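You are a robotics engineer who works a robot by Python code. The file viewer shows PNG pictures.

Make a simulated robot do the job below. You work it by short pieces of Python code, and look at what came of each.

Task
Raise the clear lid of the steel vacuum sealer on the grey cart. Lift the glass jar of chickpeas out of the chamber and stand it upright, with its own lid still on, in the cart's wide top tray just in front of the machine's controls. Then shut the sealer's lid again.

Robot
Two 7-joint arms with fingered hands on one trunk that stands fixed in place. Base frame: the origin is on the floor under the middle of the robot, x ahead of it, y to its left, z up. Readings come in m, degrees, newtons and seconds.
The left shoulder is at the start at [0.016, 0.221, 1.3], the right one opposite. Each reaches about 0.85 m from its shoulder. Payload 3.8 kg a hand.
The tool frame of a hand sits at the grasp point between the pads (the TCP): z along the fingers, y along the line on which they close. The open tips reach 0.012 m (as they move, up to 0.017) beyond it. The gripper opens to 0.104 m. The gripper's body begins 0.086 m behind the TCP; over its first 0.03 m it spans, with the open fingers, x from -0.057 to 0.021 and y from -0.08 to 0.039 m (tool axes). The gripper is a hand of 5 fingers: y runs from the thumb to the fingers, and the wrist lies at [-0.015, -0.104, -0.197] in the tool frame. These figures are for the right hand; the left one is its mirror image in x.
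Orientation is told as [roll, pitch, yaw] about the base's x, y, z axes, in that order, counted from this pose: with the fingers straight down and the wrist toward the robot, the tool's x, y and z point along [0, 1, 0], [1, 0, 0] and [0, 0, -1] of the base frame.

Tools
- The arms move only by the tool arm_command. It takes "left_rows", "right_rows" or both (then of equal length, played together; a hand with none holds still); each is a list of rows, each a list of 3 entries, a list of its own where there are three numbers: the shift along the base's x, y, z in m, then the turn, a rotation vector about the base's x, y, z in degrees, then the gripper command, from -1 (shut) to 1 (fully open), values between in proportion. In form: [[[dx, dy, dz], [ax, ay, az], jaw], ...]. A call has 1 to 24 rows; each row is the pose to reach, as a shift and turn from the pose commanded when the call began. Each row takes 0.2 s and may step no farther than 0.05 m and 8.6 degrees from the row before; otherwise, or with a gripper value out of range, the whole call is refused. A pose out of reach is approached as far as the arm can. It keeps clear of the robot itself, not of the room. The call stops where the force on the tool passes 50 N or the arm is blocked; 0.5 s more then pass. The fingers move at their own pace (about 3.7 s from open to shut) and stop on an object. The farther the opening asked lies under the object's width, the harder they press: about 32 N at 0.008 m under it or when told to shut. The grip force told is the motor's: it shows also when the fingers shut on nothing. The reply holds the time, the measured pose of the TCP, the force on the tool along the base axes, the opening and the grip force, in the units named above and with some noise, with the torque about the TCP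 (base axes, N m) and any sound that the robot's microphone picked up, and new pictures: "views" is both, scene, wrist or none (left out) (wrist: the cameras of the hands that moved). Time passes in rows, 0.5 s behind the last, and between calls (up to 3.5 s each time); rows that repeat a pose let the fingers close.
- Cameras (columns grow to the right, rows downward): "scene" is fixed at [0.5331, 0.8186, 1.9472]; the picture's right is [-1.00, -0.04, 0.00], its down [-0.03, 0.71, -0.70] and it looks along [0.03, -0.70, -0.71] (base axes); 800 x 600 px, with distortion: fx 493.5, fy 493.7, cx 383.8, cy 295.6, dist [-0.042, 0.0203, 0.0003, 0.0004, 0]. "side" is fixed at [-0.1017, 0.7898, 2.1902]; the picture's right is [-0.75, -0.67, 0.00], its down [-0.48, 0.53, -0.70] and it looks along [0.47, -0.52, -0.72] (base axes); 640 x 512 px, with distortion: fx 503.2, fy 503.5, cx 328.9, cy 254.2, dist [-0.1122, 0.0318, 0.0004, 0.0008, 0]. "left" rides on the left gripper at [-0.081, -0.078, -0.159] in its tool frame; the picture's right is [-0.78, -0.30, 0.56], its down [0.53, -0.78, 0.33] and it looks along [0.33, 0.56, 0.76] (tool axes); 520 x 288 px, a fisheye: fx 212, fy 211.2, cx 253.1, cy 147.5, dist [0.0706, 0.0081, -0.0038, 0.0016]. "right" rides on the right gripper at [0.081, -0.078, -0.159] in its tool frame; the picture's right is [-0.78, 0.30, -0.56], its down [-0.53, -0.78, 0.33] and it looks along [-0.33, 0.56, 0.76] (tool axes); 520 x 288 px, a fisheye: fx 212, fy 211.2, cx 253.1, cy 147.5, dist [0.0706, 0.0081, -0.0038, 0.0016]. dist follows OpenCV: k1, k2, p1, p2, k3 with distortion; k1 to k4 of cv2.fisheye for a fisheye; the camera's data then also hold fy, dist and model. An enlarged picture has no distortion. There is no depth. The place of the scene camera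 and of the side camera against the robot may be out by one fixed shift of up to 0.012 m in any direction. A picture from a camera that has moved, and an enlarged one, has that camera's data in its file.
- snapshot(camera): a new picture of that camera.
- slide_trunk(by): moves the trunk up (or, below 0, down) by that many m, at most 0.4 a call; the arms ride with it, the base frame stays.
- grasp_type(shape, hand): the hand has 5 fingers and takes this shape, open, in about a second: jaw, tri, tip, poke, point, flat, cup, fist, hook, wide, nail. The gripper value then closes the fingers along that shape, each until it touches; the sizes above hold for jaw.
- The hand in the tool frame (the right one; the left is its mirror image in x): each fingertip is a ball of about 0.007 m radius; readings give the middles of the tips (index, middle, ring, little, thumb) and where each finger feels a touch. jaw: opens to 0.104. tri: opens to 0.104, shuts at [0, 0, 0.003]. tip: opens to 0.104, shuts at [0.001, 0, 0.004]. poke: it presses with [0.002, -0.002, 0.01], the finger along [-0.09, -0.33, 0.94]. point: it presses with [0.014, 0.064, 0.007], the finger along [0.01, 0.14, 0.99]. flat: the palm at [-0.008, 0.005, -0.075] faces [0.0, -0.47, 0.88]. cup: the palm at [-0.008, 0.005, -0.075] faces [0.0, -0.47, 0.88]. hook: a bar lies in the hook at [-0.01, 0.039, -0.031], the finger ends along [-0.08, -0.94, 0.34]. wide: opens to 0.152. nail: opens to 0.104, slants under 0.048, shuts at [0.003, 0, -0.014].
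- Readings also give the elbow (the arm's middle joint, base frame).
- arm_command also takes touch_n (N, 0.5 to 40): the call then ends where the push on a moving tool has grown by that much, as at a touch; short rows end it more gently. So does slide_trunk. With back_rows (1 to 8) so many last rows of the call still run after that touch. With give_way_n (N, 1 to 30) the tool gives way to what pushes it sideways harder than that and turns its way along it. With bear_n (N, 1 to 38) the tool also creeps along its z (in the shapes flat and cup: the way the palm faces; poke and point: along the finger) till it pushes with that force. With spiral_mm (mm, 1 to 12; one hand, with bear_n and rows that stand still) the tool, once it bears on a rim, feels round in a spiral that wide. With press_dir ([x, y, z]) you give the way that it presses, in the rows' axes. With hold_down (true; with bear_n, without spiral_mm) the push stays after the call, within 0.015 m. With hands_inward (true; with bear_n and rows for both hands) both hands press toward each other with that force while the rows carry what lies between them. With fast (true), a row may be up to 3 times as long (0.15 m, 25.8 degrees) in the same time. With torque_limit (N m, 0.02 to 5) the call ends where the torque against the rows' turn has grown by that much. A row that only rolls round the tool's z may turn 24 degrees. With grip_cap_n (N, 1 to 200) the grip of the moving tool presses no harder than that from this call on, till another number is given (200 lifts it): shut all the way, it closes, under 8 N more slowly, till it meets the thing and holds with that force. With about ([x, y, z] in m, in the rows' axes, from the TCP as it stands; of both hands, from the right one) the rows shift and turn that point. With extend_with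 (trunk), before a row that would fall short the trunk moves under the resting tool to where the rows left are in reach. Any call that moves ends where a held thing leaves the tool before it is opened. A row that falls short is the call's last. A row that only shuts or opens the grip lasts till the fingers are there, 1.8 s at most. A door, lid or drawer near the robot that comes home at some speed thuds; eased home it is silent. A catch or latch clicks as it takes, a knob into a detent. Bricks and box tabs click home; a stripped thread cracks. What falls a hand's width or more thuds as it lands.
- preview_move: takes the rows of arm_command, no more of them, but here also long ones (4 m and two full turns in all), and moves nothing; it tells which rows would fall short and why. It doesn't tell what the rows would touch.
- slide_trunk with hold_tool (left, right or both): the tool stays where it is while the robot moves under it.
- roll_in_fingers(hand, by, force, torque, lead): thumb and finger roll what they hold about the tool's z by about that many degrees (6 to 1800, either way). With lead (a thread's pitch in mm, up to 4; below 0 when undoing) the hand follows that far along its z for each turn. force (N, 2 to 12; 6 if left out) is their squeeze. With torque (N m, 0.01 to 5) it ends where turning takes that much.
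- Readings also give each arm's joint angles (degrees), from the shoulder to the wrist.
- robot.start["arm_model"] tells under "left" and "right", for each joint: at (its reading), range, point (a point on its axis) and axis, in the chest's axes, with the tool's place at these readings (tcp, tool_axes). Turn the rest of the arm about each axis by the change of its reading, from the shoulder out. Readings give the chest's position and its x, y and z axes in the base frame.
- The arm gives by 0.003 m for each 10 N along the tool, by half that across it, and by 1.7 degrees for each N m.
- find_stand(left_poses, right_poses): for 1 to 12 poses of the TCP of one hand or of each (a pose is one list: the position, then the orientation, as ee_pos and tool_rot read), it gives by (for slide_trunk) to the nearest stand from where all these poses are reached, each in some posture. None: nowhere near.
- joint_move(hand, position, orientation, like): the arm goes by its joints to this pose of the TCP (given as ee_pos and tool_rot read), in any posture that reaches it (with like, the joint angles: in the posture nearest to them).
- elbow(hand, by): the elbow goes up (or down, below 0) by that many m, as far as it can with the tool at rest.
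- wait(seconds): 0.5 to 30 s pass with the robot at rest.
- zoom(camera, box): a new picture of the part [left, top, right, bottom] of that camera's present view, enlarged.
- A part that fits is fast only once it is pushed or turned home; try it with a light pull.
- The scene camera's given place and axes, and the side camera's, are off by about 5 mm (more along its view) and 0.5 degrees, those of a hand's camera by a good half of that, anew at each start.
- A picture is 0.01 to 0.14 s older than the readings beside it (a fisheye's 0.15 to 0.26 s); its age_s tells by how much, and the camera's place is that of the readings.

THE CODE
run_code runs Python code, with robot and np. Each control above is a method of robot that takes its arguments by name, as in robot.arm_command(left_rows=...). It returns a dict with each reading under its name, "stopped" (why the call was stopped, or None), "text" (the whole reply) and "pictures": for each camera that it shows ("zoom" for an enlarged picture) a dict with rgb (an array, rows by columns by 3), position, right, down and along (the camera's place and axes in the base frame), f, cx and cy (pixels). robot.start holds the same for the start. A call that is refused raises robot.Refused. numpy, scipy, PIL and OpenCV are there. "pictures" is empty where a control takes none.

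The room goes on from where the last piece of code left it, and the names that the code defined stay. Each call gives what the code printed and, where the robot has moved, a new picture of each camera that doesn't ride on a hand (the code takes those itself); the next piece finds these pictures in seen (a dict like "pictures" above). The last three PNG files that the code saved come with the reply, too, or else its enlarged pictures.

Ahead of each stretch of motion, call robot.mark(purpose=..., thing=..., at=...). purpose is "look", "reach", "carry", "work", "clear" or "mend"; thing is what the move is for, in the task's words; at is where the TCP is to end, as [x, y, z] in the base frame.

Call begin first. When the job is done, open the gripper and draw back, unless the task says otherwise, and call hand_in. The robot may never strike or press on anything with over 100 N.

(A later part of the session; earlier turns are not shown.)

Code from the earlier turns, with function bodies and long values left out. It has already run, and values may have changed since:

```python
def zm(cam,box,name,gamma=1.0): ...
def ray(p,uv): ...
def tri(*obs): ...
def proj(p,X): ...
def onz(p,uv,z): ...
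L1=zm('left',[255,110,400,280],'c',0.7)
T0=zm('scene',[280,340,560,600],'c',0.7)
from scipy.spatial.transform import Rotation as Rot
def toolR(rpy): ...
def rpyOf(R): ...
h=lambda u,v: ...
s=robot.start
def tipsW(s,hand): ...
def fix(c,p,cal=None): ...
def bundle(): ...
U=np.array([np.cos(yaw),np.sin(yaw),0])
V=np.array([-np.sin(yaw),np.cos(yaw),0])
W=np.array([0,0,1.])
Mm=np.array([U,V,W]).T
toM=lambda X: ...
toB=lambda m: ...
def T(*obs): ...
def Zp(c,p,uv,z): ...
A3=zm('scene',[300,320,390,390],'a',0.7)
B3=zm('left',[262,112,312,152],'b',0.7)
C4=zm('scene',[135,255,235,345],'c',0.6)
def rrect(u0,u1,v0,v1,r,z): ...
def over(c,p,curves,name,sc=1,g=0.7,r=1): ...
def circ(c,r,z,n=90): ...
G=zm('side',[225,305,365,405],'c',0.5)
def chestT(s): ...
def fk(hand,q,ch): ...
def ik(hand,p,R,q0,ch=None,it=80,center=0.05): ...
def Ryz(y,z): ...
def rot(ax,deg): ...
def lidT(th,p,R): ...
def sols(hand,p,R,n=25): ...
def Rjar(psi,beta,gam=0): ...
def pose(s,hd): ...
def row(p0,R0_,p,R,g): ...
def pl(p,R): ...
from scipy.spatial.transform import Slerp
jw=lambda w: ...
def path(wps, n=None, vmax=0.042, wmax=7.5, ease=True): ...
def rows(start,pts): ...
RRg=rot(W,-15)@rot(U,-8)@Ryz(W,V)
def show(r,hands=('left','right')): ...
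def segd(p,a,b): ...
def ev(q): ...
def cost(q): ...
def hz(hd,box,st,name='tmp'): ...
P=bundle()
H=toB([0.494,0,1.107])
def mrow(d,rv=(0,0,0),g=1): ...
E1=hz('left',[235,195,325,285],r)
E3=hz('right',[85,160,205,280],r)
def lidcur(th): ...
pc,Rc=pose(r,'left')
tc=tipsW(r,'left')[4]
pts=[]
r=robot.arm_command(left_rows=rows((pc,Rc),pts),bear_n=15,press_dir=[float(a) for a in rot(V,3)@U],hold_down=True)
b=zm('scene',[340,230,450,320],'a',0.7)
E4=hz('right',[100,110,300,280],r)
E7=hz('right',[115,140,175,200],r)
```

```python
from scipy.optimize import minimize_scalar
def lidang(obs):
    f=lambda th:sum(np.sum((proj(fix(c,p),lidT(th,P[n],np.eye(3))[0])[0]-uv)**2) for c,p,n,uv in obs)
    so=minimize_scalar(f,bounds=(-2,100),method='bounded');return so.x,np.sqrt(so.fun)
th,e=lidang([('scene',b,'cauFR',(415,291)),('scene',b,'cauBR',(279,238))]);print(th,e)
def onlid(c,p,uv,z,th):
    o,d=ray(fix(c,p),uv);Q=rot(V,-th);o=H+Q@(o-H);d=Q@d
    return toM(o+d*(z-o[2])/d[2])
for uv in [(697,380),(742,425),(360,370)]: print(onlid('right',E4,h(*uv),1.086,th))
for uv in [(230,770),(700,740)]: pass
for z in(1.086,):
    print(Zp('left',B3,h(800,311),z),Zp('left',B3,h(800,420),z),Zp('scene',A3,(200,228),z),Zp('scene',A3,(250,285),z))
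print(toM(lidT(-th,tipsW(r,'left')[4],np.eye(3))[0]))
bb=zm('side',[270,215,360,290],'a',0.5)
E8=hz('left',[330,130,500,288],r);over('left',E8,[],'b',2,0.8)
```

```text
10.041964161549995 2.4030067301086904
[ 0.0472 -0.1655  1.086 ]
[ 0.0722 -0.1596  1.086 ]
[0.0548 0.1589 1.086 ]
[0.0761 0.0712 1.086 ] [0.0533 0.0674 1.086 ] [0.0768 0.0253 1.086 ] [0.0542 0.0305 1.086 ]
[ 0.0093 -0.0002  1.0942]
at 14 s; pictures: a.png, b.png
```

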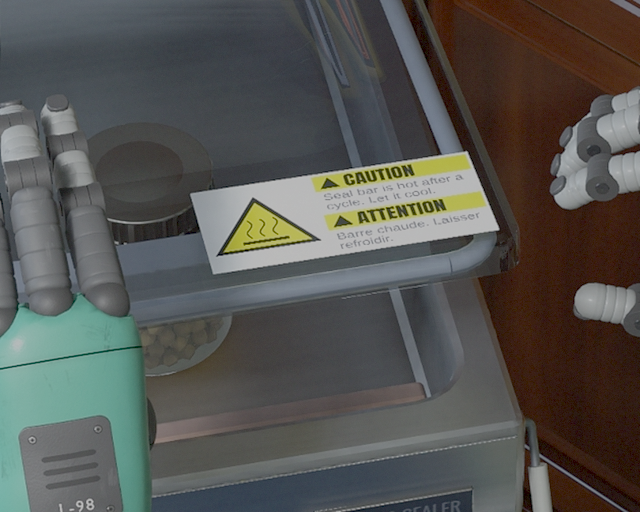

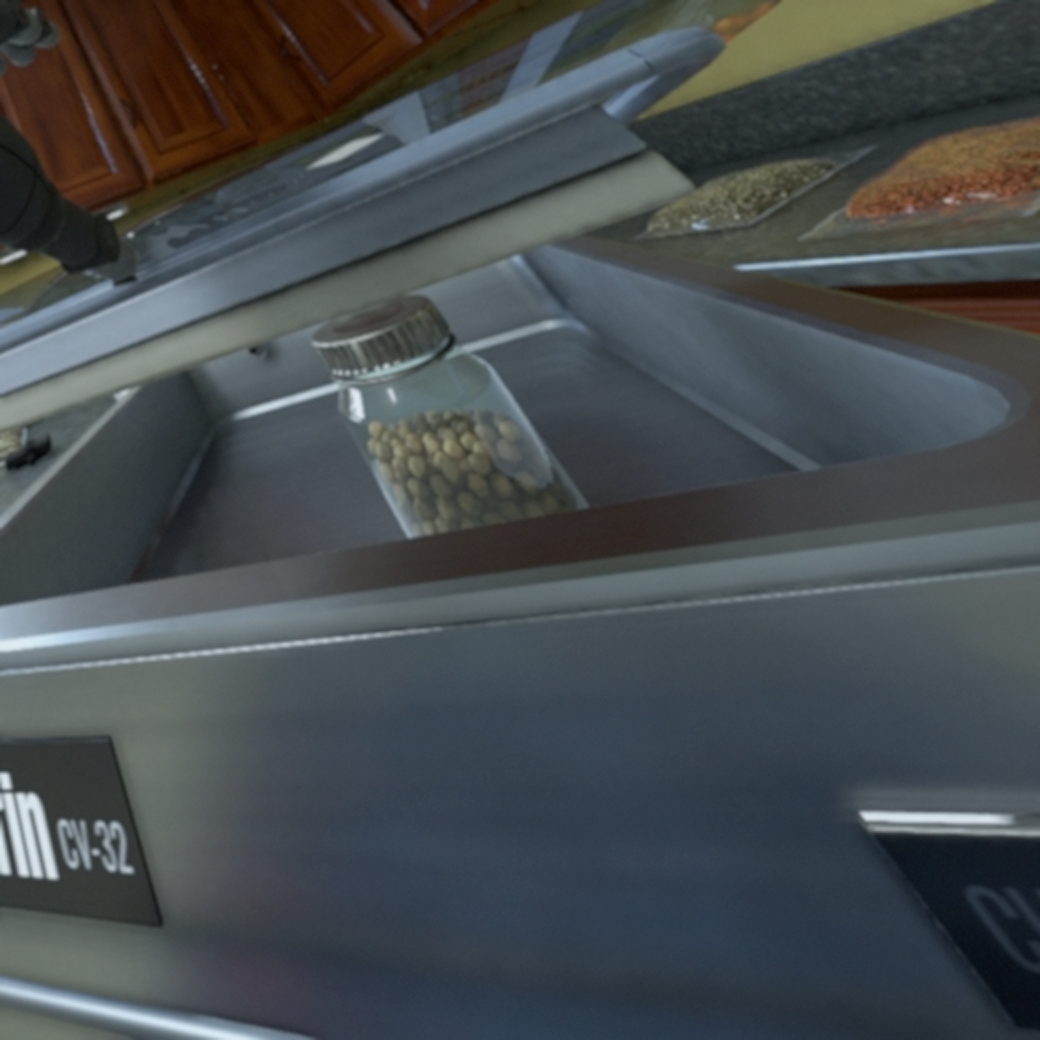

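```python
print('dome edge',Zp('scene',C4,(560,510),1.106),Zp('scene',C4,(480,340),1.106))
pRg=toB([0.098,-0.166,1.095])
p1,R1=pose(r,'right')
pg,Rg=lidT(th,pRg,RRg);pm=lidT(th,toB([0.082,-0.205,1.095]),RRg)[0]
pts=path([(p1,R1,jw(0.05)),(pm,Rg,jw(0.05)),(pg,Rg,jw(0.042))],n=6)+[(pg,Rg,-1)]
pv_=robot.preview_move(right_rows=rows((p1,R1),pts+[(*lidT(t,pRg,RRg),-1) for t in range(15,71,5)]));print(pv_['text'])
pv_=robot.preview_move(right_rows=rows((p1,R1),pts+[(*lidT(t,pRg,RRg),-1) for t in range(15,61,5)]));print(pv_['text'])
if pv_['text'].startswith('every row'):
    robot.mark(purpose='reach',thing='clear lid of the vacuum sealer',at=[float(a) for a in pg])
    r=robot.arm_command(right_rows=rows((p1,R1),pts),grip_cap_n=14)
    show(r);print(toM((tipsW(r,'right')-H)@rot(V,-th).T+H))
    b=zm('scene',[320,230,430,320],'a',0.7)
```

```text
dome edge [0.2893 0.1639 1.106 ] [0.3744 0.1333 1.106 ]
right hand would fall short: row 19 (row 19: the arm is stretched; short by 0.018 m and 2.0 degrees; no clear posture reaches the last pose from here; with extend_with the robot looks for a place from which the rows are in reach)
right fingertips at the last pose, as now bent (base frame): [[0.843, -0.178, 1.487], [0.845, -0.185, 1.471], [0.846, -0.195, 1.458], [0.843, -0.211, 1.448], [0.789, -0.152, 1.462]]
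every row is in reach
right fingertips at the last pose, as now bent (base frame): [[0.791, -0.14, 1.46], [0.795, -0.149, 1.446], [0.797, -0.16, 1.434], [0.796, -0.177, 1.426], [0.741, -0.118, 1.425]]
t 18.2 stopped None
left M [0.0199 0.0019 1.2286] rot [-1.8, -82.6, -33.8] F(M) [-15.1557  -0.6971   0.8   ] Tq [-0.0192  0.8985  0.01  ] open 0.1017 0.0 q [44.1, 45.6, -46.8, 84.7, 41.6, 28.7, 20.1]
right M [ 0.1028 -0.1669  1.1651] rot [43.4, -76.0, -3.5] F(M) [-0.4414 -0.0718  1.9   ] Tq [ 0.2332 -0.1524 -0.05  ] open 0.0099 14.1 q [28.0, 22.2, -33.6, 88.4, -158.7, -17.1, -156.7]
{'left_still pressing with': 15, 'left_touch': [None, None, None, None, [-0.0002, -0.0599, 0.0059]], 'right_touch': [[0.0066, 0.0007, 0.0046], [-0.0068, 0.007, 0.012], [-0.0283, 0.0015, 0.002], [-0.0428, -0.0003, -0.0107], [0.0002, -0.022, -0.0064]], "right joints allow a turn about the tool's z of": [40.0, -60.0]} [-0.0275, 0.0024, 1.2998]
[[ 0.0932 -0.161   1.1003]
 [ 0.1109 -0.1647  1.1044]
 [ 0.1254 -0.172   1.1018]
 [ 0.137  -0.1882  1.1029]
 [ 0.0983 -0.1672  1.0718]]
at 18 s; pictures: scene, side, a.png
```

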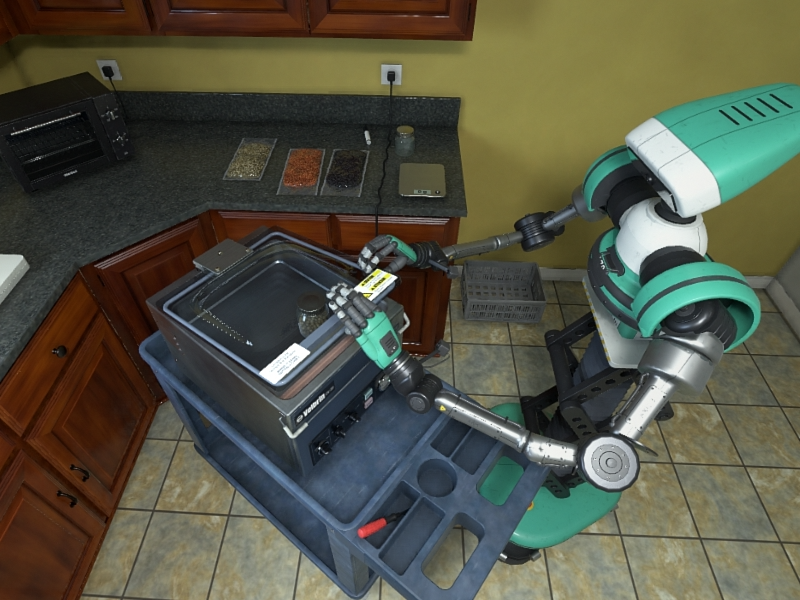

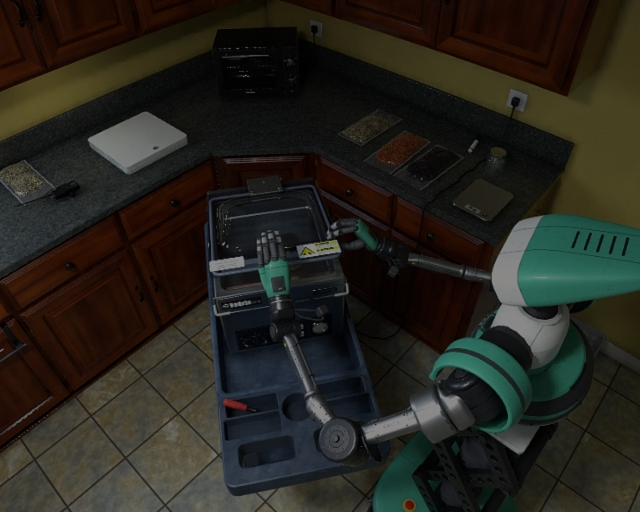

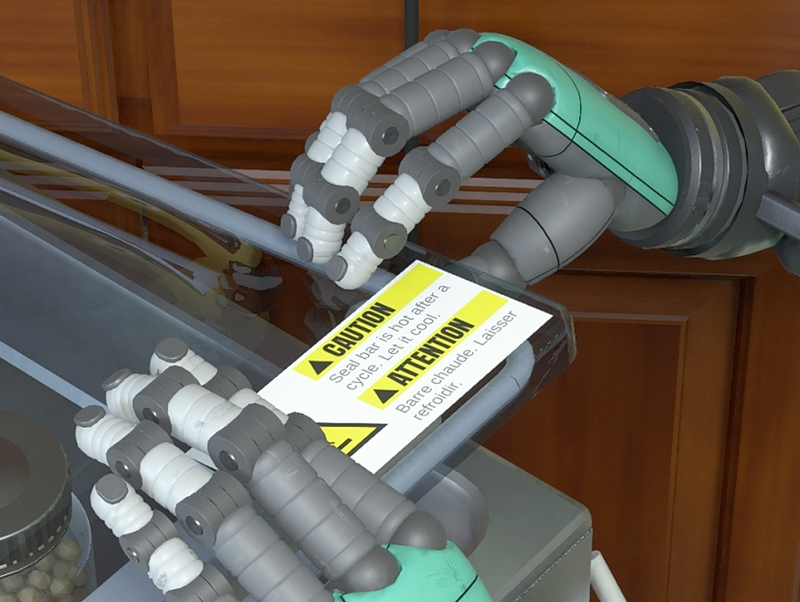

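```python
th2,e=lidang([('scene',b,'cauFR',(553,315)),('scene',b,'cauBR',(416,260))]);print(th2,e)
off=th-th2   # hand angle minus lid angle
pc,Rc=pose(r,'left')
angs=[0,0,0.8,2.5,5.5,9.5,13.5,17.5,21.5,25,28,30,31]
rp=[(*lidT(a,pg,Rg),-1) for a in angs]
back=[0.008,0.02,0.03,0.035]+[0.035]*(len(angs)-4)
lp=[(pc-d*(rot(V,9)@U),Rc,1) for d in back]
robot.mark(purpose='work',thing='clear lid of the vacuum sealer',at=[float(a) for a in rp[-1][0]])
r=robot.arm_command(left_rows=rows((pc,Rc),lp),right_rows=rows((pg,Rg),rp))
show(r);aR=angs[-1]
print(toM((tipsW(r,'right')-H)@rot(V,-(th2+aR)).T+H))
print('F lid frame',(rot(V,-(th2+aR))@np.array(r['right_contact_force']))@Mm)
b=zm('scene',[180,110,420,340],'a',0.7)
```

```text
8.758725296938447 2.2913248500347185
t 21.8 stopped None
left M [-0.0064  0.      1.2343] rot [-1.9, -84.1, -33.8] F(M) [-0.0678 -0.4188 -0.2   ] Tq [ 0.    0.   -0.02] open 0.0987 0.1 q [39.2, 49.8, -43.2, 90.4, 43.7, 30.0, 18.7]
right M [ 0.1896 -0.168   1.3582] rot [67.6, -46.7, -25.1] F(M) [-1.9466 -1.4039  5.6   ] Tq [ 0.1534 -0.2469 -0.13  ] open 0.0092 14.4 q [49.1, 12.8, -16.1, 89.0, -145.5, 28.3, -144.6]
{'right_touch': [[0.0062, 0.0011, 0.0047], [-0.0075, 0.0053, 0.0118], [-0.0274, 0.0014, 0.0017], [-0.043, 0.0, -0.011], [-0.0006, -0.0221, -0.0064]], "left joints allow a turn about the tool's z of": [250.0, -30.0], "right joints allow a turn about the tool's z of": [10.0, -10.0]} [-0.0255, 0.0014, 1.2992]
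[[ 0.0939 -0.1621  1.1098]
 [ 0.1111 -0.1663  1.111 ]
 [ 0.1262 -0.1728  1.1106]
 [ 0.1386 -0.1899  1.1103]
 [ 0.0987 -0.1675  1.0802]]
F lid frame [-5.0779 -1.4039  3.06  ]
at 22 s; pictures: scene, side, a.png
```

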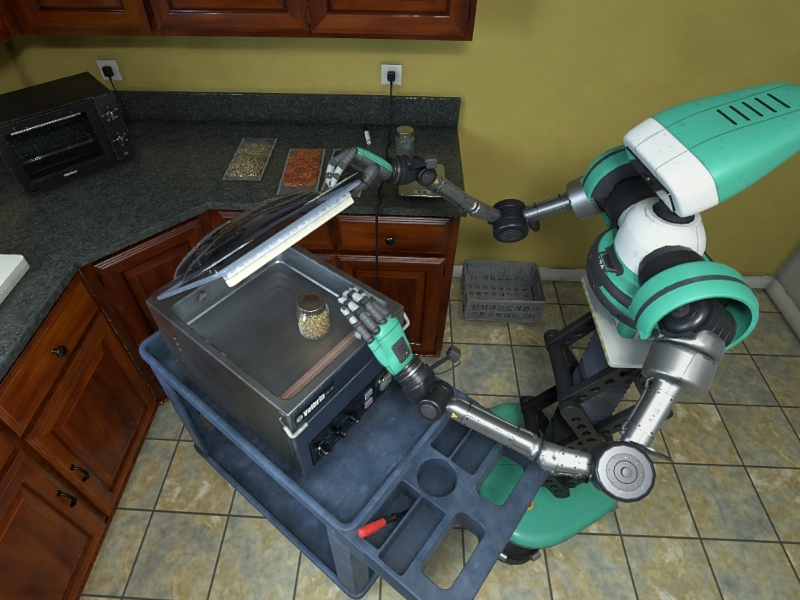

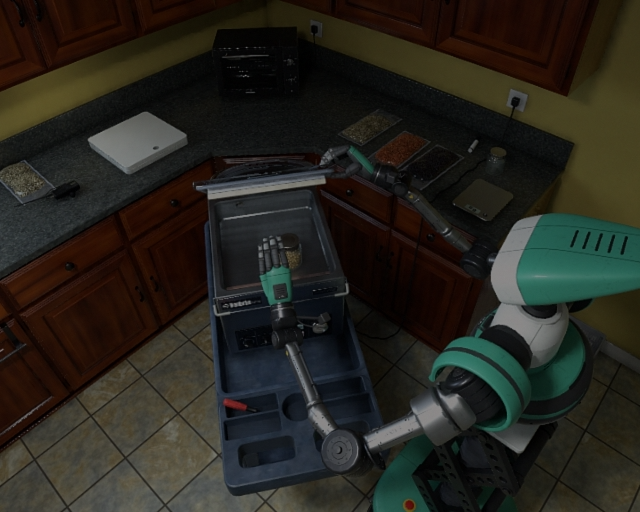

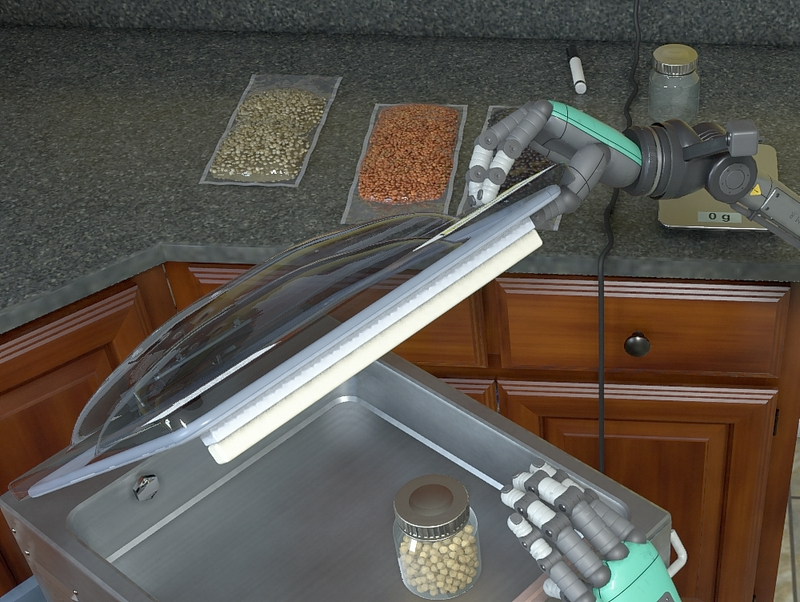

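```python
def Rpose(a):
    dr=-0.0025*np.clip((a-31)/20,0,1)
    return lidT(a,pg+dr*(rot(V,th)@U),Rg)
p0,R0_=Rpose(aR)
angs=list(np.linspace(aR,51,9)[1:])
rp=[(*Rpose(a),-1) for a in angs]
pv_=robot.preview_move(right_rows=rows((p0,R0_),rp));print(pv_['text'])
if pv_['text'].startswith('every row'):
    robot.mark(purpose='work',thing='clear lid of the vacuum sealer',at=[float(a) for a in rp[-1][0]])
    r=robot.arm_command(right_rows=rows((p0,R0_),rp),touch_n=10)
    show(r)
    d=toM(r['right_ee_pos'])-toM(H);d0=toM(pg)-toM(H)
    aR=np.degrees(np.arctan2(d[2],-d[0])-np.arctan2(d0[2],-d0[0]));print(aR,th2+aR)
    print(toM((tipsW(r,'right')-H)@rot(V,-(th2+aR)).T+H))
    print('F lid frame',(rot(V,-(th2+aR))@np.array(r['right_contact_force']))@Mm)
    S1=zm('scene',[240,260,400,420],'a',0.7)
    S2=hz('left',[290,170,410,288],r);over('left',S2,[],'b',2,0.8)
    S3=zm('side',[205,185,355,315],'c',0.5)
```

```text
every row is in reach
right fingertips at the last pose, as now bent (base frame): [[0.774, -0.132, 1.454], [0.779, -0.141, 1.44], [0.78, -0.151, 1.427], [0.775, -0.168, 1.416], [0.751, -0.124, 1.435]]
t 27.8 stopped None
left M [-0.0055  0.0011  1.2322] rot [-2.1, -84.0, -33.7] F(M) [-0.1622 -0.117  -0.2   ] Tq [0.0185 0.0257 0.04  ] open 0.0987 0.0 q [39.1, 49.9, -43.2, 90.2, 43.6, 30.1, 18.8]
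right M [ 0.2952 -0.1681  1.45  ] rot [71.4, -26.9, -27.4] F(M) [ 0.2738 -1.4054  4.6   ] Tq [ 0.071  -0.2694 -0.29  ] open 0.0095 14.0 q [78.9, 12.5, -16.7, 53.0, -130.8, 37.7, -141.9]
{'right_touch': [[0.007, 0.002, 0.0048], [-0.0072, 0.0058, 0.0113], [-0.0269, 0.0008, 0.0014], [-0.0432, -0.0004, -0.0112], [-0.0008, -0.0223, -0.005]], "right joints allow a turn about the tool's z of": [60.0, -10.0]} [-0.0232, -0.0007, 1.3006]
51.59677816130117 60.35550345823961
[[ 0.0921 -0.1621  1.1097]
 [ 0.1097 -0.1663  1.1112]
 [ 0.1244 -0.1726  1.1099]
 [ 0.1367 -0.1891  1.1088]
 [ 0.0975 -0.1688  1.079 ]]
F lid frame [-3.8625 -1.4054  2.5132]
at 28 s; pictures: scene, side, a.png, b.png, c.png
```

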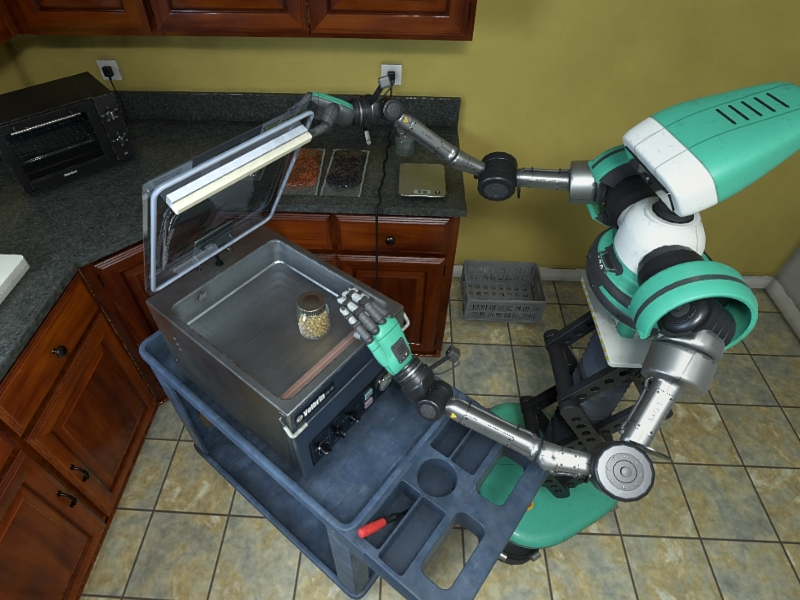

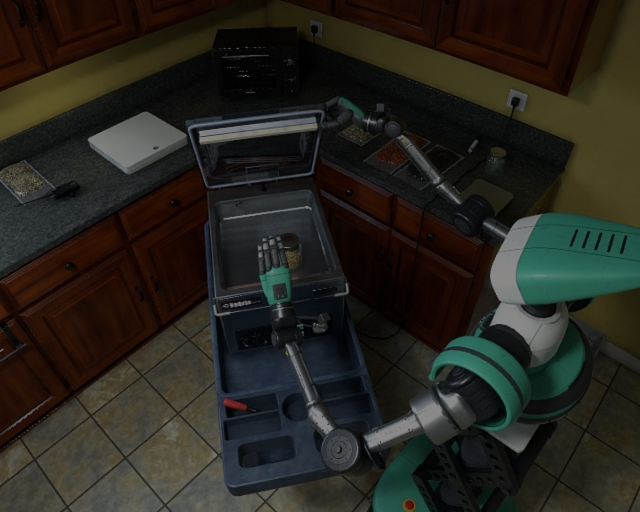

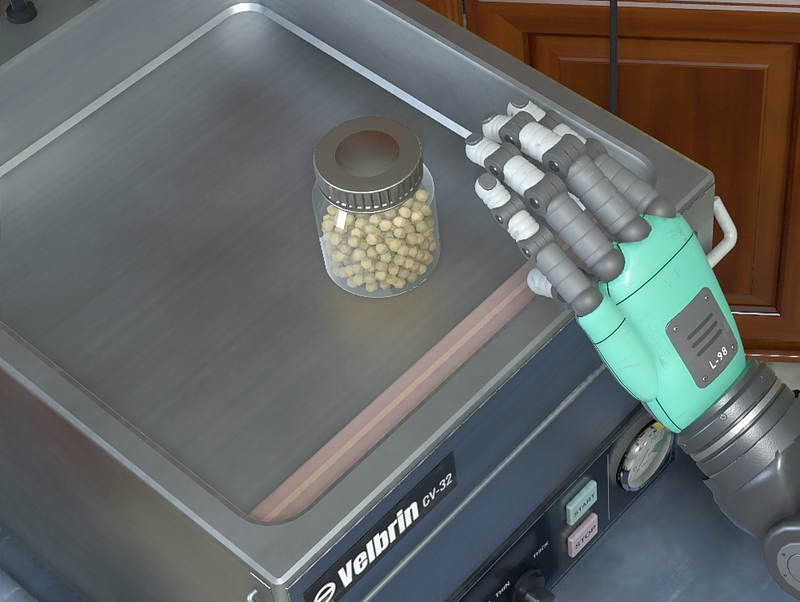

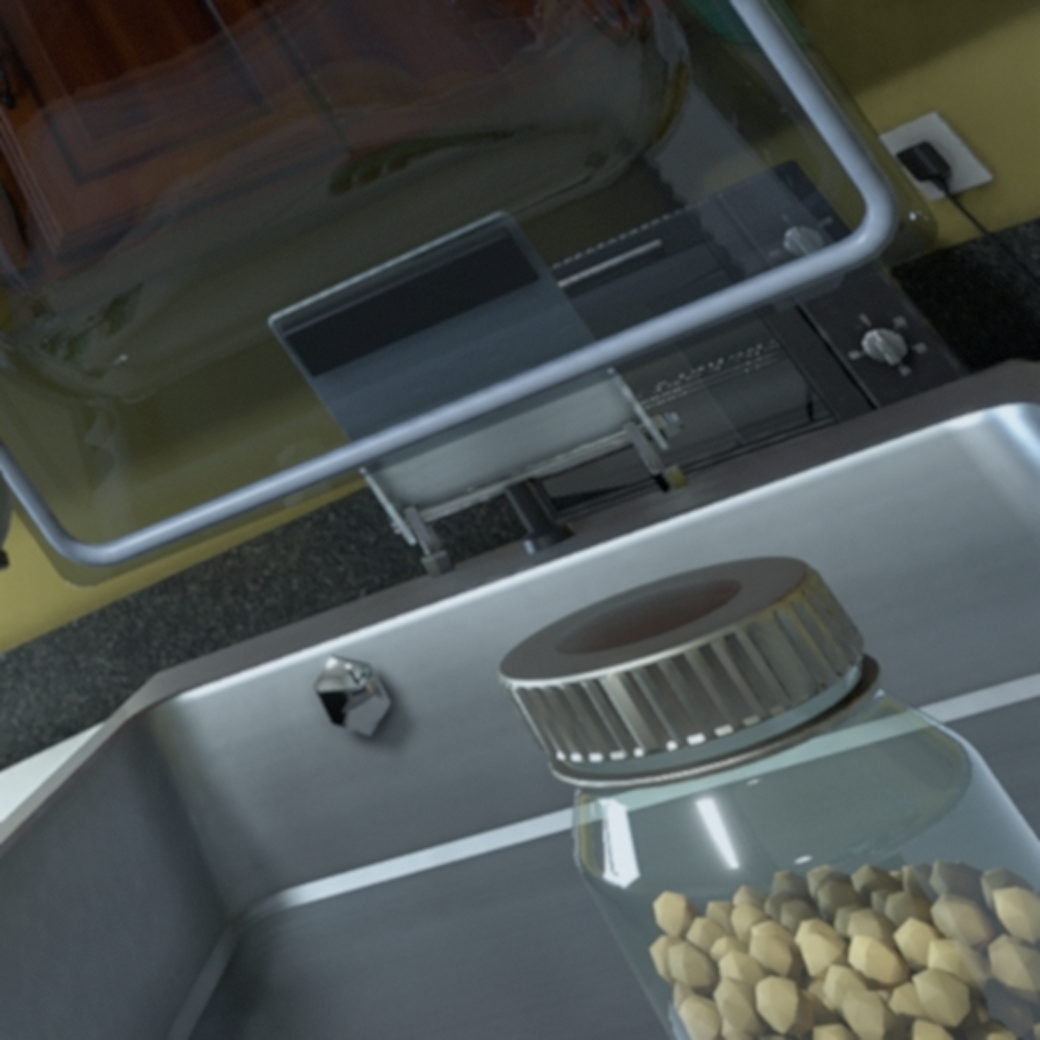

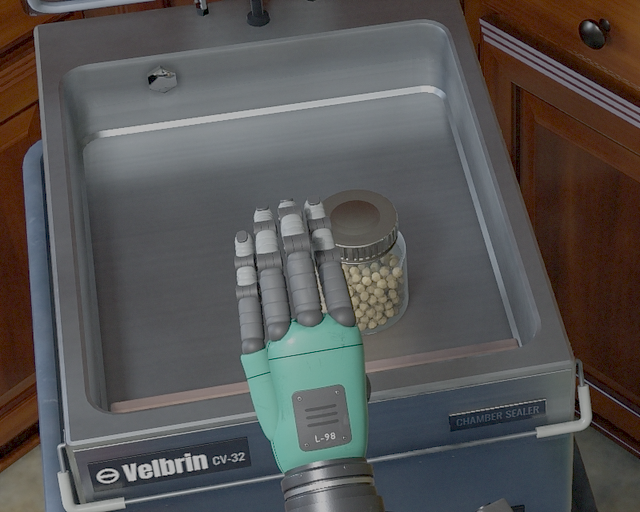

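```python
aR=51
print(T(('scene',S1,(367,153)),('left',S2,h(652,622)),('side',S3,(355,217)),('left',E8,h(372,322))))
J=toM(P['jar'])
cur=[(circ(J,0.033,1.1025),(255,0,0)),(circ(J,0.033,1.083),(255,255,0)),(circ(J,0.0385,1.067),(0,255,0)),(circ(J,0.036,1.002),(0,128,255))]
over('scene',S1,cur,'a',1.5,0.7);over('left',S2,cur,'b',2,0.8)
RJ=Rjar(35,33,5);fJ=rot(W,35-90)@np.array([1,0,0.])
pJ=toB([J[0],J[1],1.052])+0.003*fJ
pc,Rc=pose(r,'left')
Rm=Slerp([0,1],Rot.from_matrix([Rc,RJ]))(0.9).as_matrix()
lp=path([(pc,Rc,1),(pJ-0.135*RJ[:,2]+0.01*W,Rm,1),(pJ-0.075*RJ[:,2]+0.004*W,RJ,1),(pJ,RJ,1)],vmax=0.028,wmax=7.5)
print(len(lp))
tips=np.array(s['left_fingertips']);q=np.array(r['left_joint angles'])
for p,R,g in lp:
    t=toM(p+tips@R.T);q,e,pts=ik('left',p,R,q,it=14,center=0.03)
    print(toM(p),'tip r',np.round(np.linalg.norm(t[:,:2]-J[:2],axis=1),3),'z',np.round(t[:,2],3),'cam',toM(p+R@[-0.081,-0.078,-0.159]),np.round(q))
pT=toB([-0.083,0,0.825])+0.003*fJ
print(robot.preview_move(left_rows=rows((pc,Rc),lp+[(pJ+0.12*W,RJ,1),(pT+0.33*W,RJ,1),(pT,RJ,1)]))['text'])
print('bodyBotL',T(('side',G,h(62,493)),('scene',T0,(133,313))))
print('pocket',T(('side',G,h(808,787)),('left',L1,h(507,515)),('scene',T0,(424,239))))
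for uv in [(250,410),(350,283),(465,145)]: print(uv,Zp('scene',T0,uv,0.841))
```

```text
(array([ 0.1825, -0.0499,  1.1017]), array([0.0005, 0.0005, 0.0012, 0.0011]))
21
[-0.0032  0.0001  1.2322] tip r [0.178 0.182 0.193 0.217 0.195] z [1.289 1.289 1.29  1.289 1.174] cam [-0.1694 -0.0864  1.1791] [ 37.  49. -41.  92.  46.  26.  17.]
[ 0.0019 -0.0021  1.2318] tip r [0.171 0.176 0.188 0.212 0.191] z [1.289 1.287 1.287 1.286 1.174] cam [-0.1633 -0.0985  1.195 ] [ 33.  46. -34.  96.  51.  17.  11.]
[ 0.0095 -0.0052  1.2306] tip r [0.161 0.167 0.18  0.205 0.186] z [1.286 1.282 1.281 1.28  1.175] cam [-0.1521 -0.113   1.2171] [ 26.  34. -20. 100.  56.   0.  -1.]
[ 0.0174 -0.0081  1.2287] tip r [0.151 0.159 0.173 0.198 0.18 ] z [1.281 1.277 1.274 1.273 1.176] cam [-0.1386 -0.1243  1.238 ] [ 23.  16.  -6. 103.  46. -19.  -5.]
[ 0.0257 -0.011   1.2261] tip r [0.142 0.152 0.167 0.191 0.173] z [1.275 1.269 1.266 1.266 1.177] cam [-0.1232 -0.1327  1.2571] [ 24.   4.  -1. 104.  32. -30.   0.]
[ 0.0344 -0.0139  1.2228] tip r [0.134 0.144 0.16  0.184 0.166] z [1.268 1.261 1.257 1.258 1.177] cam [-0.1062 -0.1385  1.2742] [ 26.  -2.   1. 105.  21. -37.   7.]
[ 0.0433 -0.0167  1.2188] tip r [0.126 0.137 0.153 0.177 0.158] z [1.26  1.252 1.247 1.249 1.177] cam [-0.0882 -0.142   1.2891] [ 28.  -6.   1. 104.  12. -43.  13.]
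[ 0.0525 -0.0194  1.2141] tip r [0.118 0.13  0.147 0.17  0.15 ] z [1.251 1.243 1.237 1.239 1.177] cam [-0.0693 -0.1437  1.3016] [ 31.  -9.   0. 103.   4. -49.  20.]
[ 0.0619 -0.0221  1.2088] tip r [0.11  0.123 0.14  0.162 0.142] z [1.242 1.233 1.227 1.23  1.176] cam [-0.05   -0.1438  1.3118] [ 33. -10.  -1. 100.  -2. -53.  26.]
[ 0.0715 -0.0248  1.2028] tip r [0.103 0.116 0.133 0.155 0.133] z [1.232 1.222 1.216 1.219 1.174] cam [-0.0305 -0.1426  1.3196] [ 36. -10.  -2.  97.  -6. -58.  32.]
[ 0.0814 -0.0275  1.1963] tip r [0.095 0.108 0.126 0.147 0.124] z [1.221 1.211 1.205 1.209 1.171] cam [-0.0109 -0.1405  1.3252] [ 39. -10.  -3.  94.  -9. -61.  37.]
[ 0.0914 -0.0301  1.1891] tip r [0.088 0.101 0.118 0.139 0.115] z [1.21  1.2   1.193 1.198 1.168] cam [ 0.0084 -0.1378  1.3286] [ 42. -10.  -5.  90. -11. -65.  42.]
[ 0.1015 -0.0327  1.1814] tip r [0.082 0.094 0.111 0.131 0.106] z [1.198 1.188 1.182 1.188 1.164] cam [ 0.0275 -0.1346  1.33  ] [ 45. -10.  -6.  85. -12. -67.  46.]
[ 0.1118 -0.0353  1.1728] tip r [0.075 0.087 0.103 0.123 0.097] z [1.186 1.176 1.17  1.176 1.159] cam [ 0.0463 -0.1311  1.3292] [ 48. -10.  -7.  80. -12. -69.  50.]
[ 0.1229 -0.0377  1.1555] tip r [0.069 0.08  0.096 0.114 0.088] z [1.165 1.155 1.149 1.156 1.146] cam [ 0.0663 -0.1266  1.3193] [ 50. -10.  -8.  75. -12. -70.  54.]
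[ 0.1347 -0.0399  1.1323] tip r [0.064 0.074 0.088 0.105 0.079] z [1.139 1.129 1.123 1.131 1.125] cam [ 0.0849 -0.1231  1.3013] [ 52. -10. -10.  68. -12. -69.  58.]
[ 0.1464 -0.0423  1.1113] tip r [0.059 0.067 0.08  0.096 0.071] z [1.117 1.107 1.101 1.109 1.105] cam [ 0.0981 -0.1241  1.2813] [ 53. -10. -11.  63. -12. -65.  61.]
[ 0.1582 -0.0447  1.0917] tip r [0.056 0.063 0.073 0.087 0.065] z [1.098 1.088 1.082 1.089 1.085] cam [ 0.1099 -0.1265  1.2617] [ 54. -10. -13.  58. -12. -62.  64.]
[ 0.17   -0.0471  1.0721] tip r [0.056 0.06  0.068 0.079 0.061] z [1.078 1.068 1.062 1.07  1.066] cam [ 0.1218 -0.129   1.2421] [ 55. -10. -15.  52. -12. -57.  67.]
[ 0.1785 -0.0488  1.0584] tip r [0.057 0.059 0.065 0.074 0.059] z [1.064 1.054 1.049 1.056 1.052] cam [ 0.1302 -0.1307  1.2284] [ 57. -10. -17.  47. -12. -54.  69.]
[ 0.1824 -0.0497  1.052 ] tip r [0.058 0.059 0.064 0.072 0.059] z [1.058 1.048 1.042 1.05  1.046] cam [ 0.1342 -0.1315  1.222 ] [ 58. -10. -18.  44. -12. -53.  70.]
every row is in reach
left fingertips at the last pose, as now bent (base frame): [[0.612, 0.244, 0.832], [0.606, 0.257, 0.822], [0.597, 0.271, 0.816], [0.581, 0.288, 0.824], [0.513, 0.182, 0.819]]
bodyBotL (array([0.0161, 0.1886, 0.7885]), array([0.0007, 0.0007]))
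pocket (array([-0.1883, -0.0484,  0.8435]), array([0.0004, 0.0006, 0.0004]))
(250, 410) [-0.1599  0.1988  0.841 ]
(350, 283) [-0.1568  0.0386  0.841 ]
(465, 145) [-0.1584 -0.173   0.841 ]
at 28 s; pictures: scene, side, a.png, b.png
```

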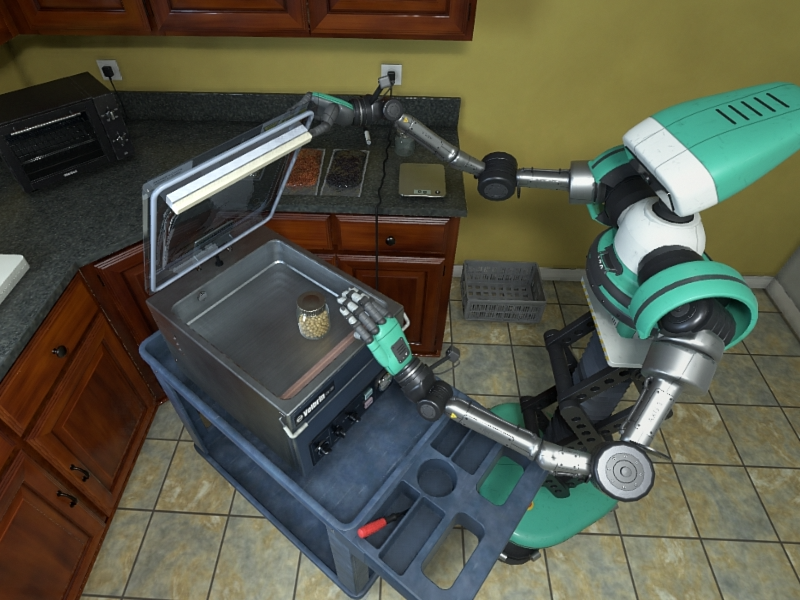

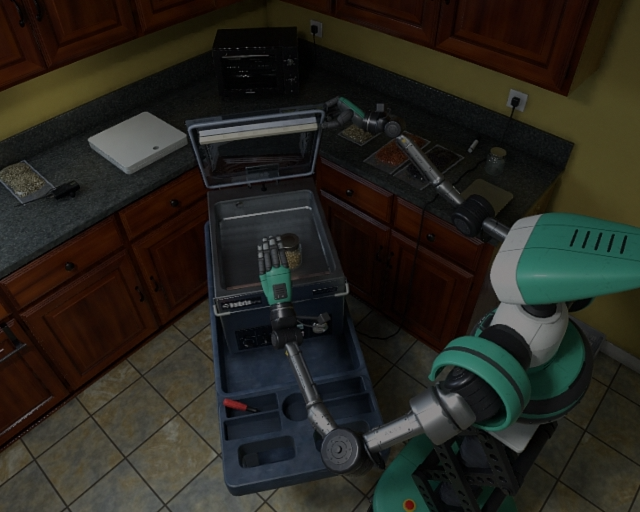

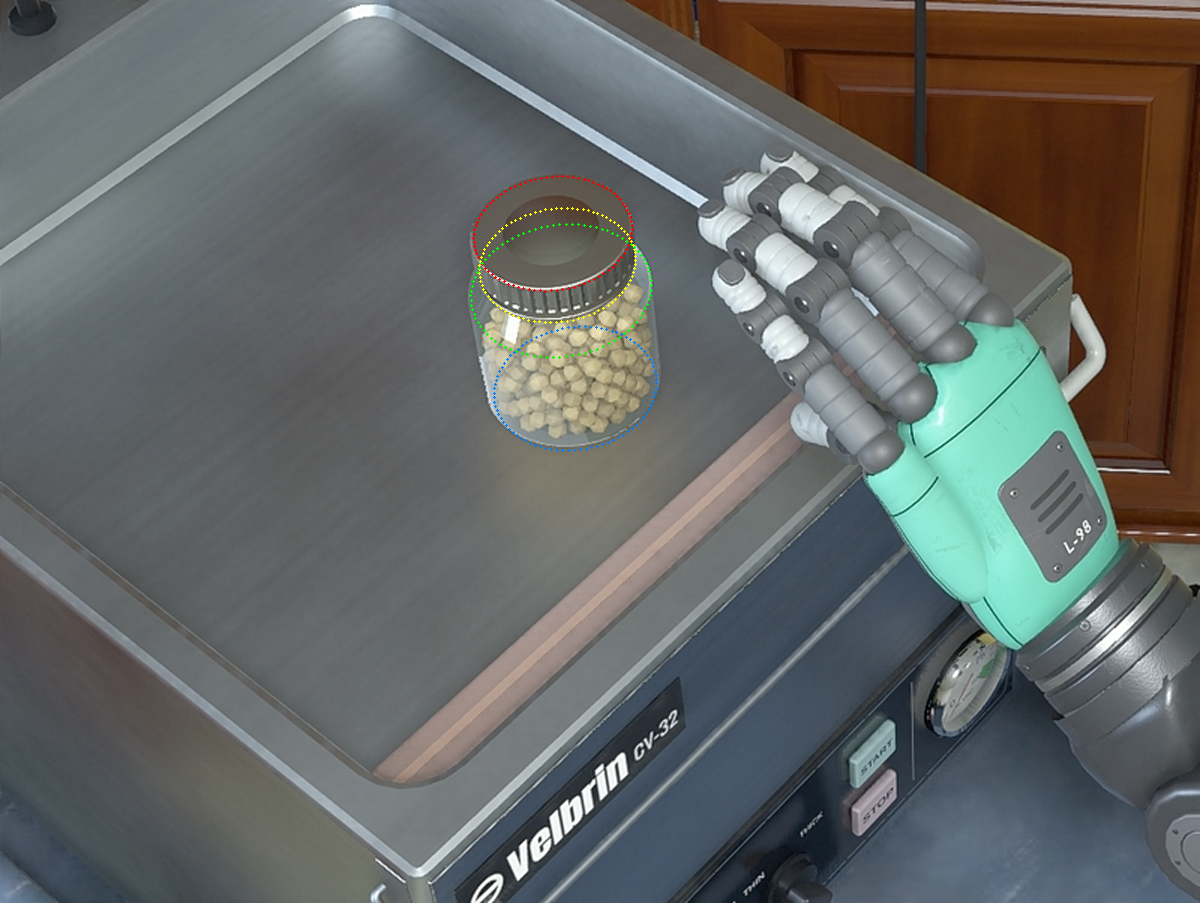

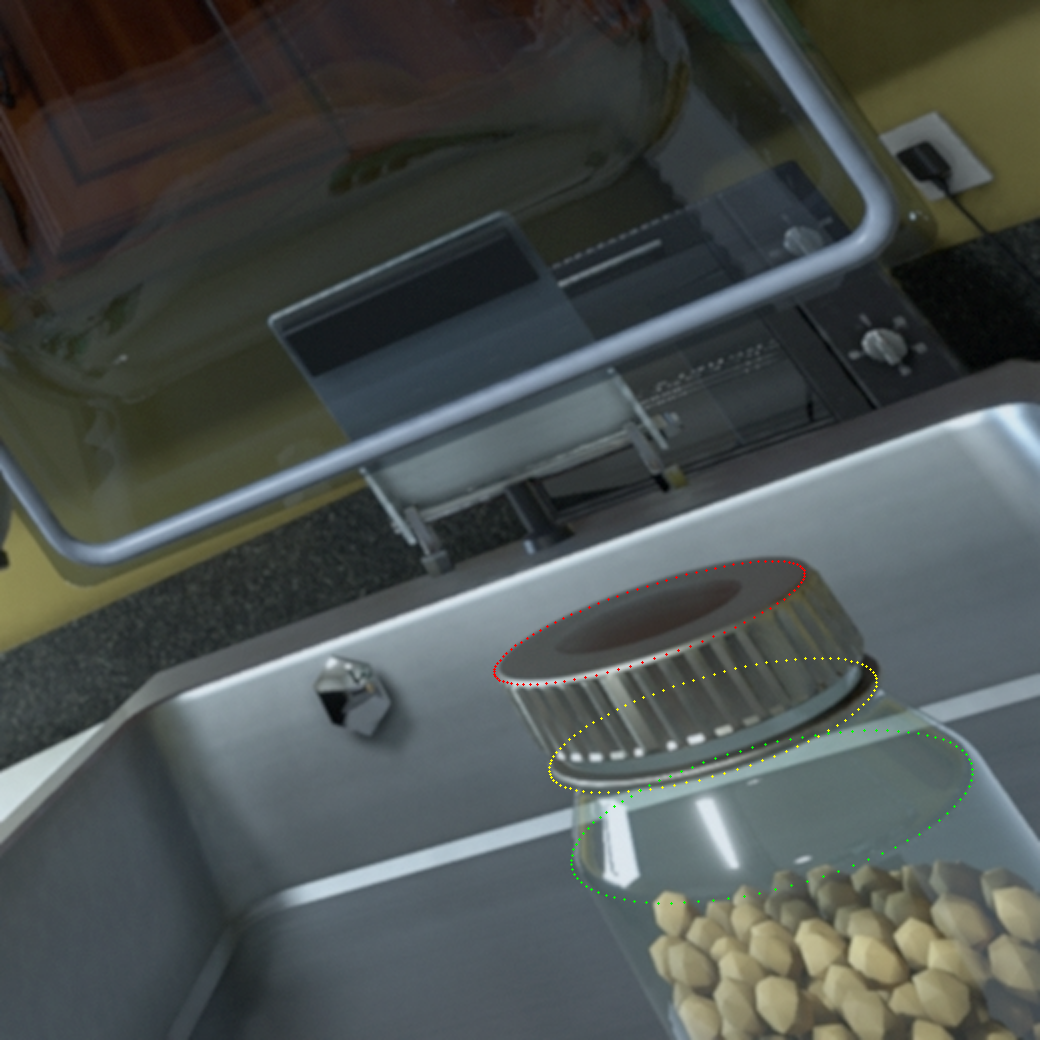

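```python
J=np.array([0.181,-0.0495,1.1025])
pJ=toB([J[0],J[1],1.052])+0.003*fJ
lp=path([(pc,Rc,1),(pJ-0.135*RJ[:,2]+0.01*W,Rm,1),(pJ-0.075*RJ[:,2]+0.004*W,RJ,1),(pJ,RJ,1)],vmax=0.028,wmax=7.5)
robot.mark(purpose='reach',thing='glass jar of chickpeas',at=[float(a) for a in pJ])
r=robot.arm_command(left_rows=rows((pc,Rc),lp));show(r)
t=toM(tipsW(r,'left'));print(t,np.linalg.norm(t[:,:2]-J[:2],axis=1),toM(pJ),rpyOf(RJ))
S1=zm('scene',[260,255,400,365],'a',0.7)
S2=hz('left',[180,90,400,288],r);over('left',S2,cur,'b',2,0.8)
```

```text
t 32.4 stopped None
left M [ 0.182  -0.0502  1.0529] rot [-33.1, -4.9, 34.9] F(M) [0.145  1.3375 0.8   ] Tq [-0.0185 -0.0257  0.02  ] open 0.0988 0.1 q [63.3, -1.5, -40.8, 43.4, 5.9, -53.0, 81.3]
right M [ 0.2952 -0.1679  1.4501] rot [71.3, -27.2, -27.5] F(M) [ 2.0621 -0.9787  4.4   ] Tq [ 0.0895 -0.2437 -0.31  ] open 0.0104 14.3 q [78.8, 12.5, -16.8, 53.1, -131.0, 37.5, -141.7]
{'left_touch': [[-0.0109, 0.0328, -0.0488], None, None, None, None], 'right_touch': [[0.005, 0.0015, 0.0049], [-0.0071, 0.0062, 0.0114], [-0.0268, 0.0021, 0.0013], [-0.0432, -0.0004, -0.0108], [0.0, -0.0211, -0.0047]], "left joints allow a turn about the tool's z of": [50.0, -20.0]} [-0.0234, -0.0004, 1.3007]
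[[ 0.208   0.0024  1.0589]
 [ 0.1955  0.0079  1.0487]
 [ 0.1798  0.0151  1.0429]
 [ 0.157   0.0192  1.0505]
 [ 0.164  -0.1055  1.0461]] [0.0585 0.0592 0.0646 0.0728 0.0585] [ 0.1838 -0.0505  1.052 ] [-33.  -5.  35.]
at 32 s; pictures: scene, side, a.png, b.png
```

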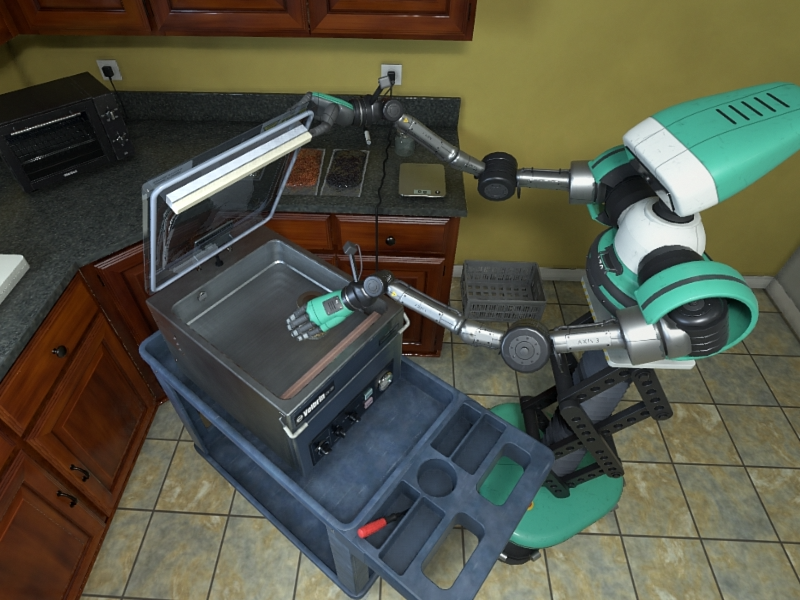

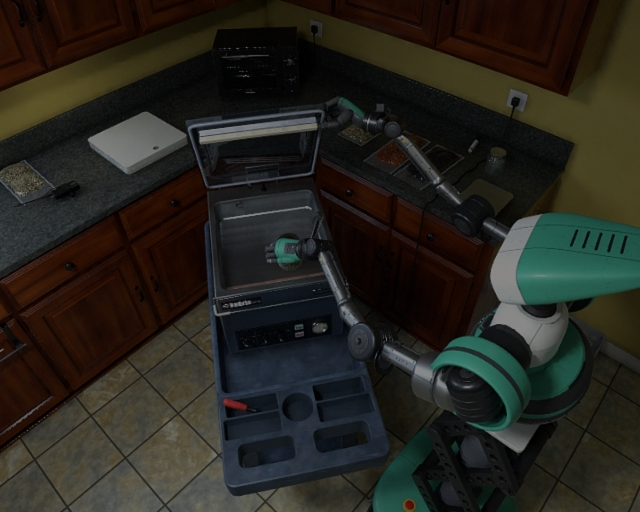

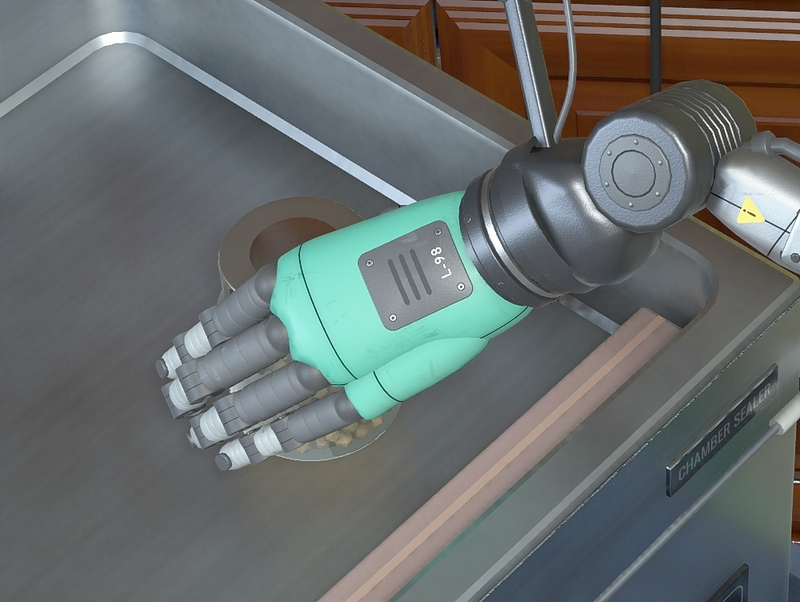

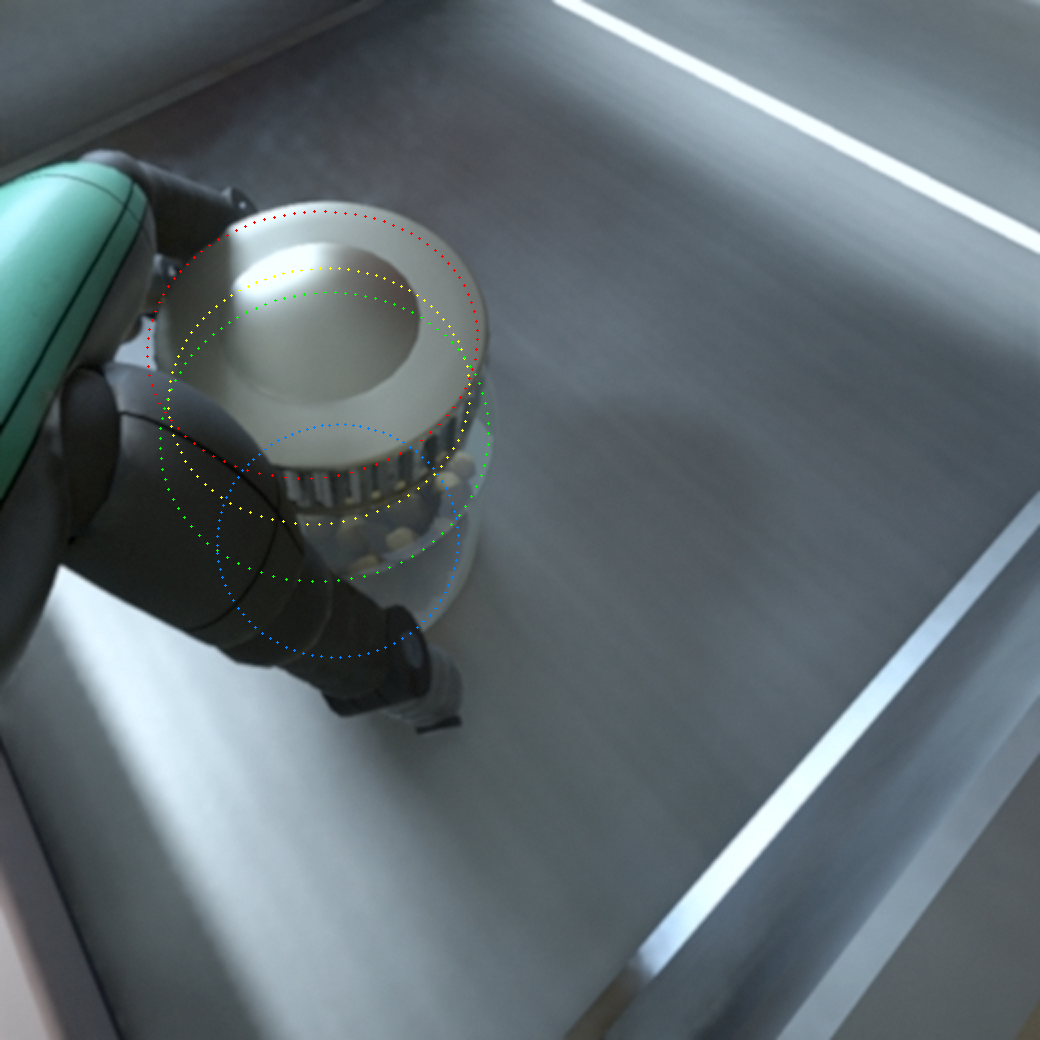

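```python
yJ=rot(W,35)@np.array([1,0,0.])
pJ2=pJ+0.005*W+0.003*fJ+0.0015*yJ
robot.mark(purpose='reach',thing='glass jar of chickpeas',at=[float(a) for a in pJ2])
r=robot.arm_command(left_rows=rows((pJ,RJ),[(pJ2,RJ,jw(0.098)),(pJ2,RJ,jw(0.06))]),grip_cap_n=20);show(r)
t=toM(tipsW(r,'left'));print(t,np.linalg.norm(t[:,:2]-J[:2],axis=1))
def touches(r,hd):
    p,R=pose(r,hd);return [None if a is None else toM(p+R@np.array(a)) for a in r.get(hd+'_touch',[])]
print(touches(r,'left'))
S1=zm('scene',[260,255,400,365],'a',0.7)
S2=hz('left',[180,90,400,288],r);over('left',S2,cur,'b',2,0.8)
```

```text
t 34.7 stopped None
left M [ 0.1846 -0.0495  1.0571] rot [-33.0, -4.8, 34.9] F(M) [ 1.4186 -0.0865 -0.6   ] Tq [-0.0315  0.0266 -0.02  ] open 0.0829 20.5 q [64.2, -2.1, -40.5, 42.2, 6.1, -52.8, 80.9]
right M [ 0.2953 -0.1679  1.4502] rot [71.4, -27.0, -27.4] F(M) [3.0899 0.5024 4.    ] Tq [ 0.0417 -0.2288 -0.3   ] open 0.0104 13.9 q [78.9, 12.5, -16.8, 53.0, -130.9, 37.7, -141.7]
{'left_touch': [[-0.0061, 0.0404, -0.0061], [0.0104, 0.0373, 0.0044], None, None, [0.0009, -0.037, 0.0001]], 'right_touch': [[0.0059, 0.0025, 0.0047], [-0.0062, 0.0054, 0.0108], [-0.0267, 0.0015, 0.0009], [-0.0425, -0.0004, -0.0112], [-0.0001, -0.0224, -0.0056]], "left joints allow a turn about the tool's z of": [50.0, -20.0]} [-0.0231, -0.0008, 1.3007]
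[[ 0.2061 -0.0101  1.0607]
 [ 0.1925 -0.0057  1.0519]
 [ 0.1777 -0.0013  1.0455]
 [ 0.1596  0.0083  1.0483]
 [ 0.1733 -0.0898  1.0489]] [0.0468 0.0453 0.0483 0.0616 0.041 ]
[array([ 0.1994, -0.0128,  1.0689]), array([ 0.1912, -0.0116,  1.0509]), None, None, array([ 0.1718, -0.084 ,  1.0534])]
at 35 s; pictures: scene, side, a.png, b.png
```

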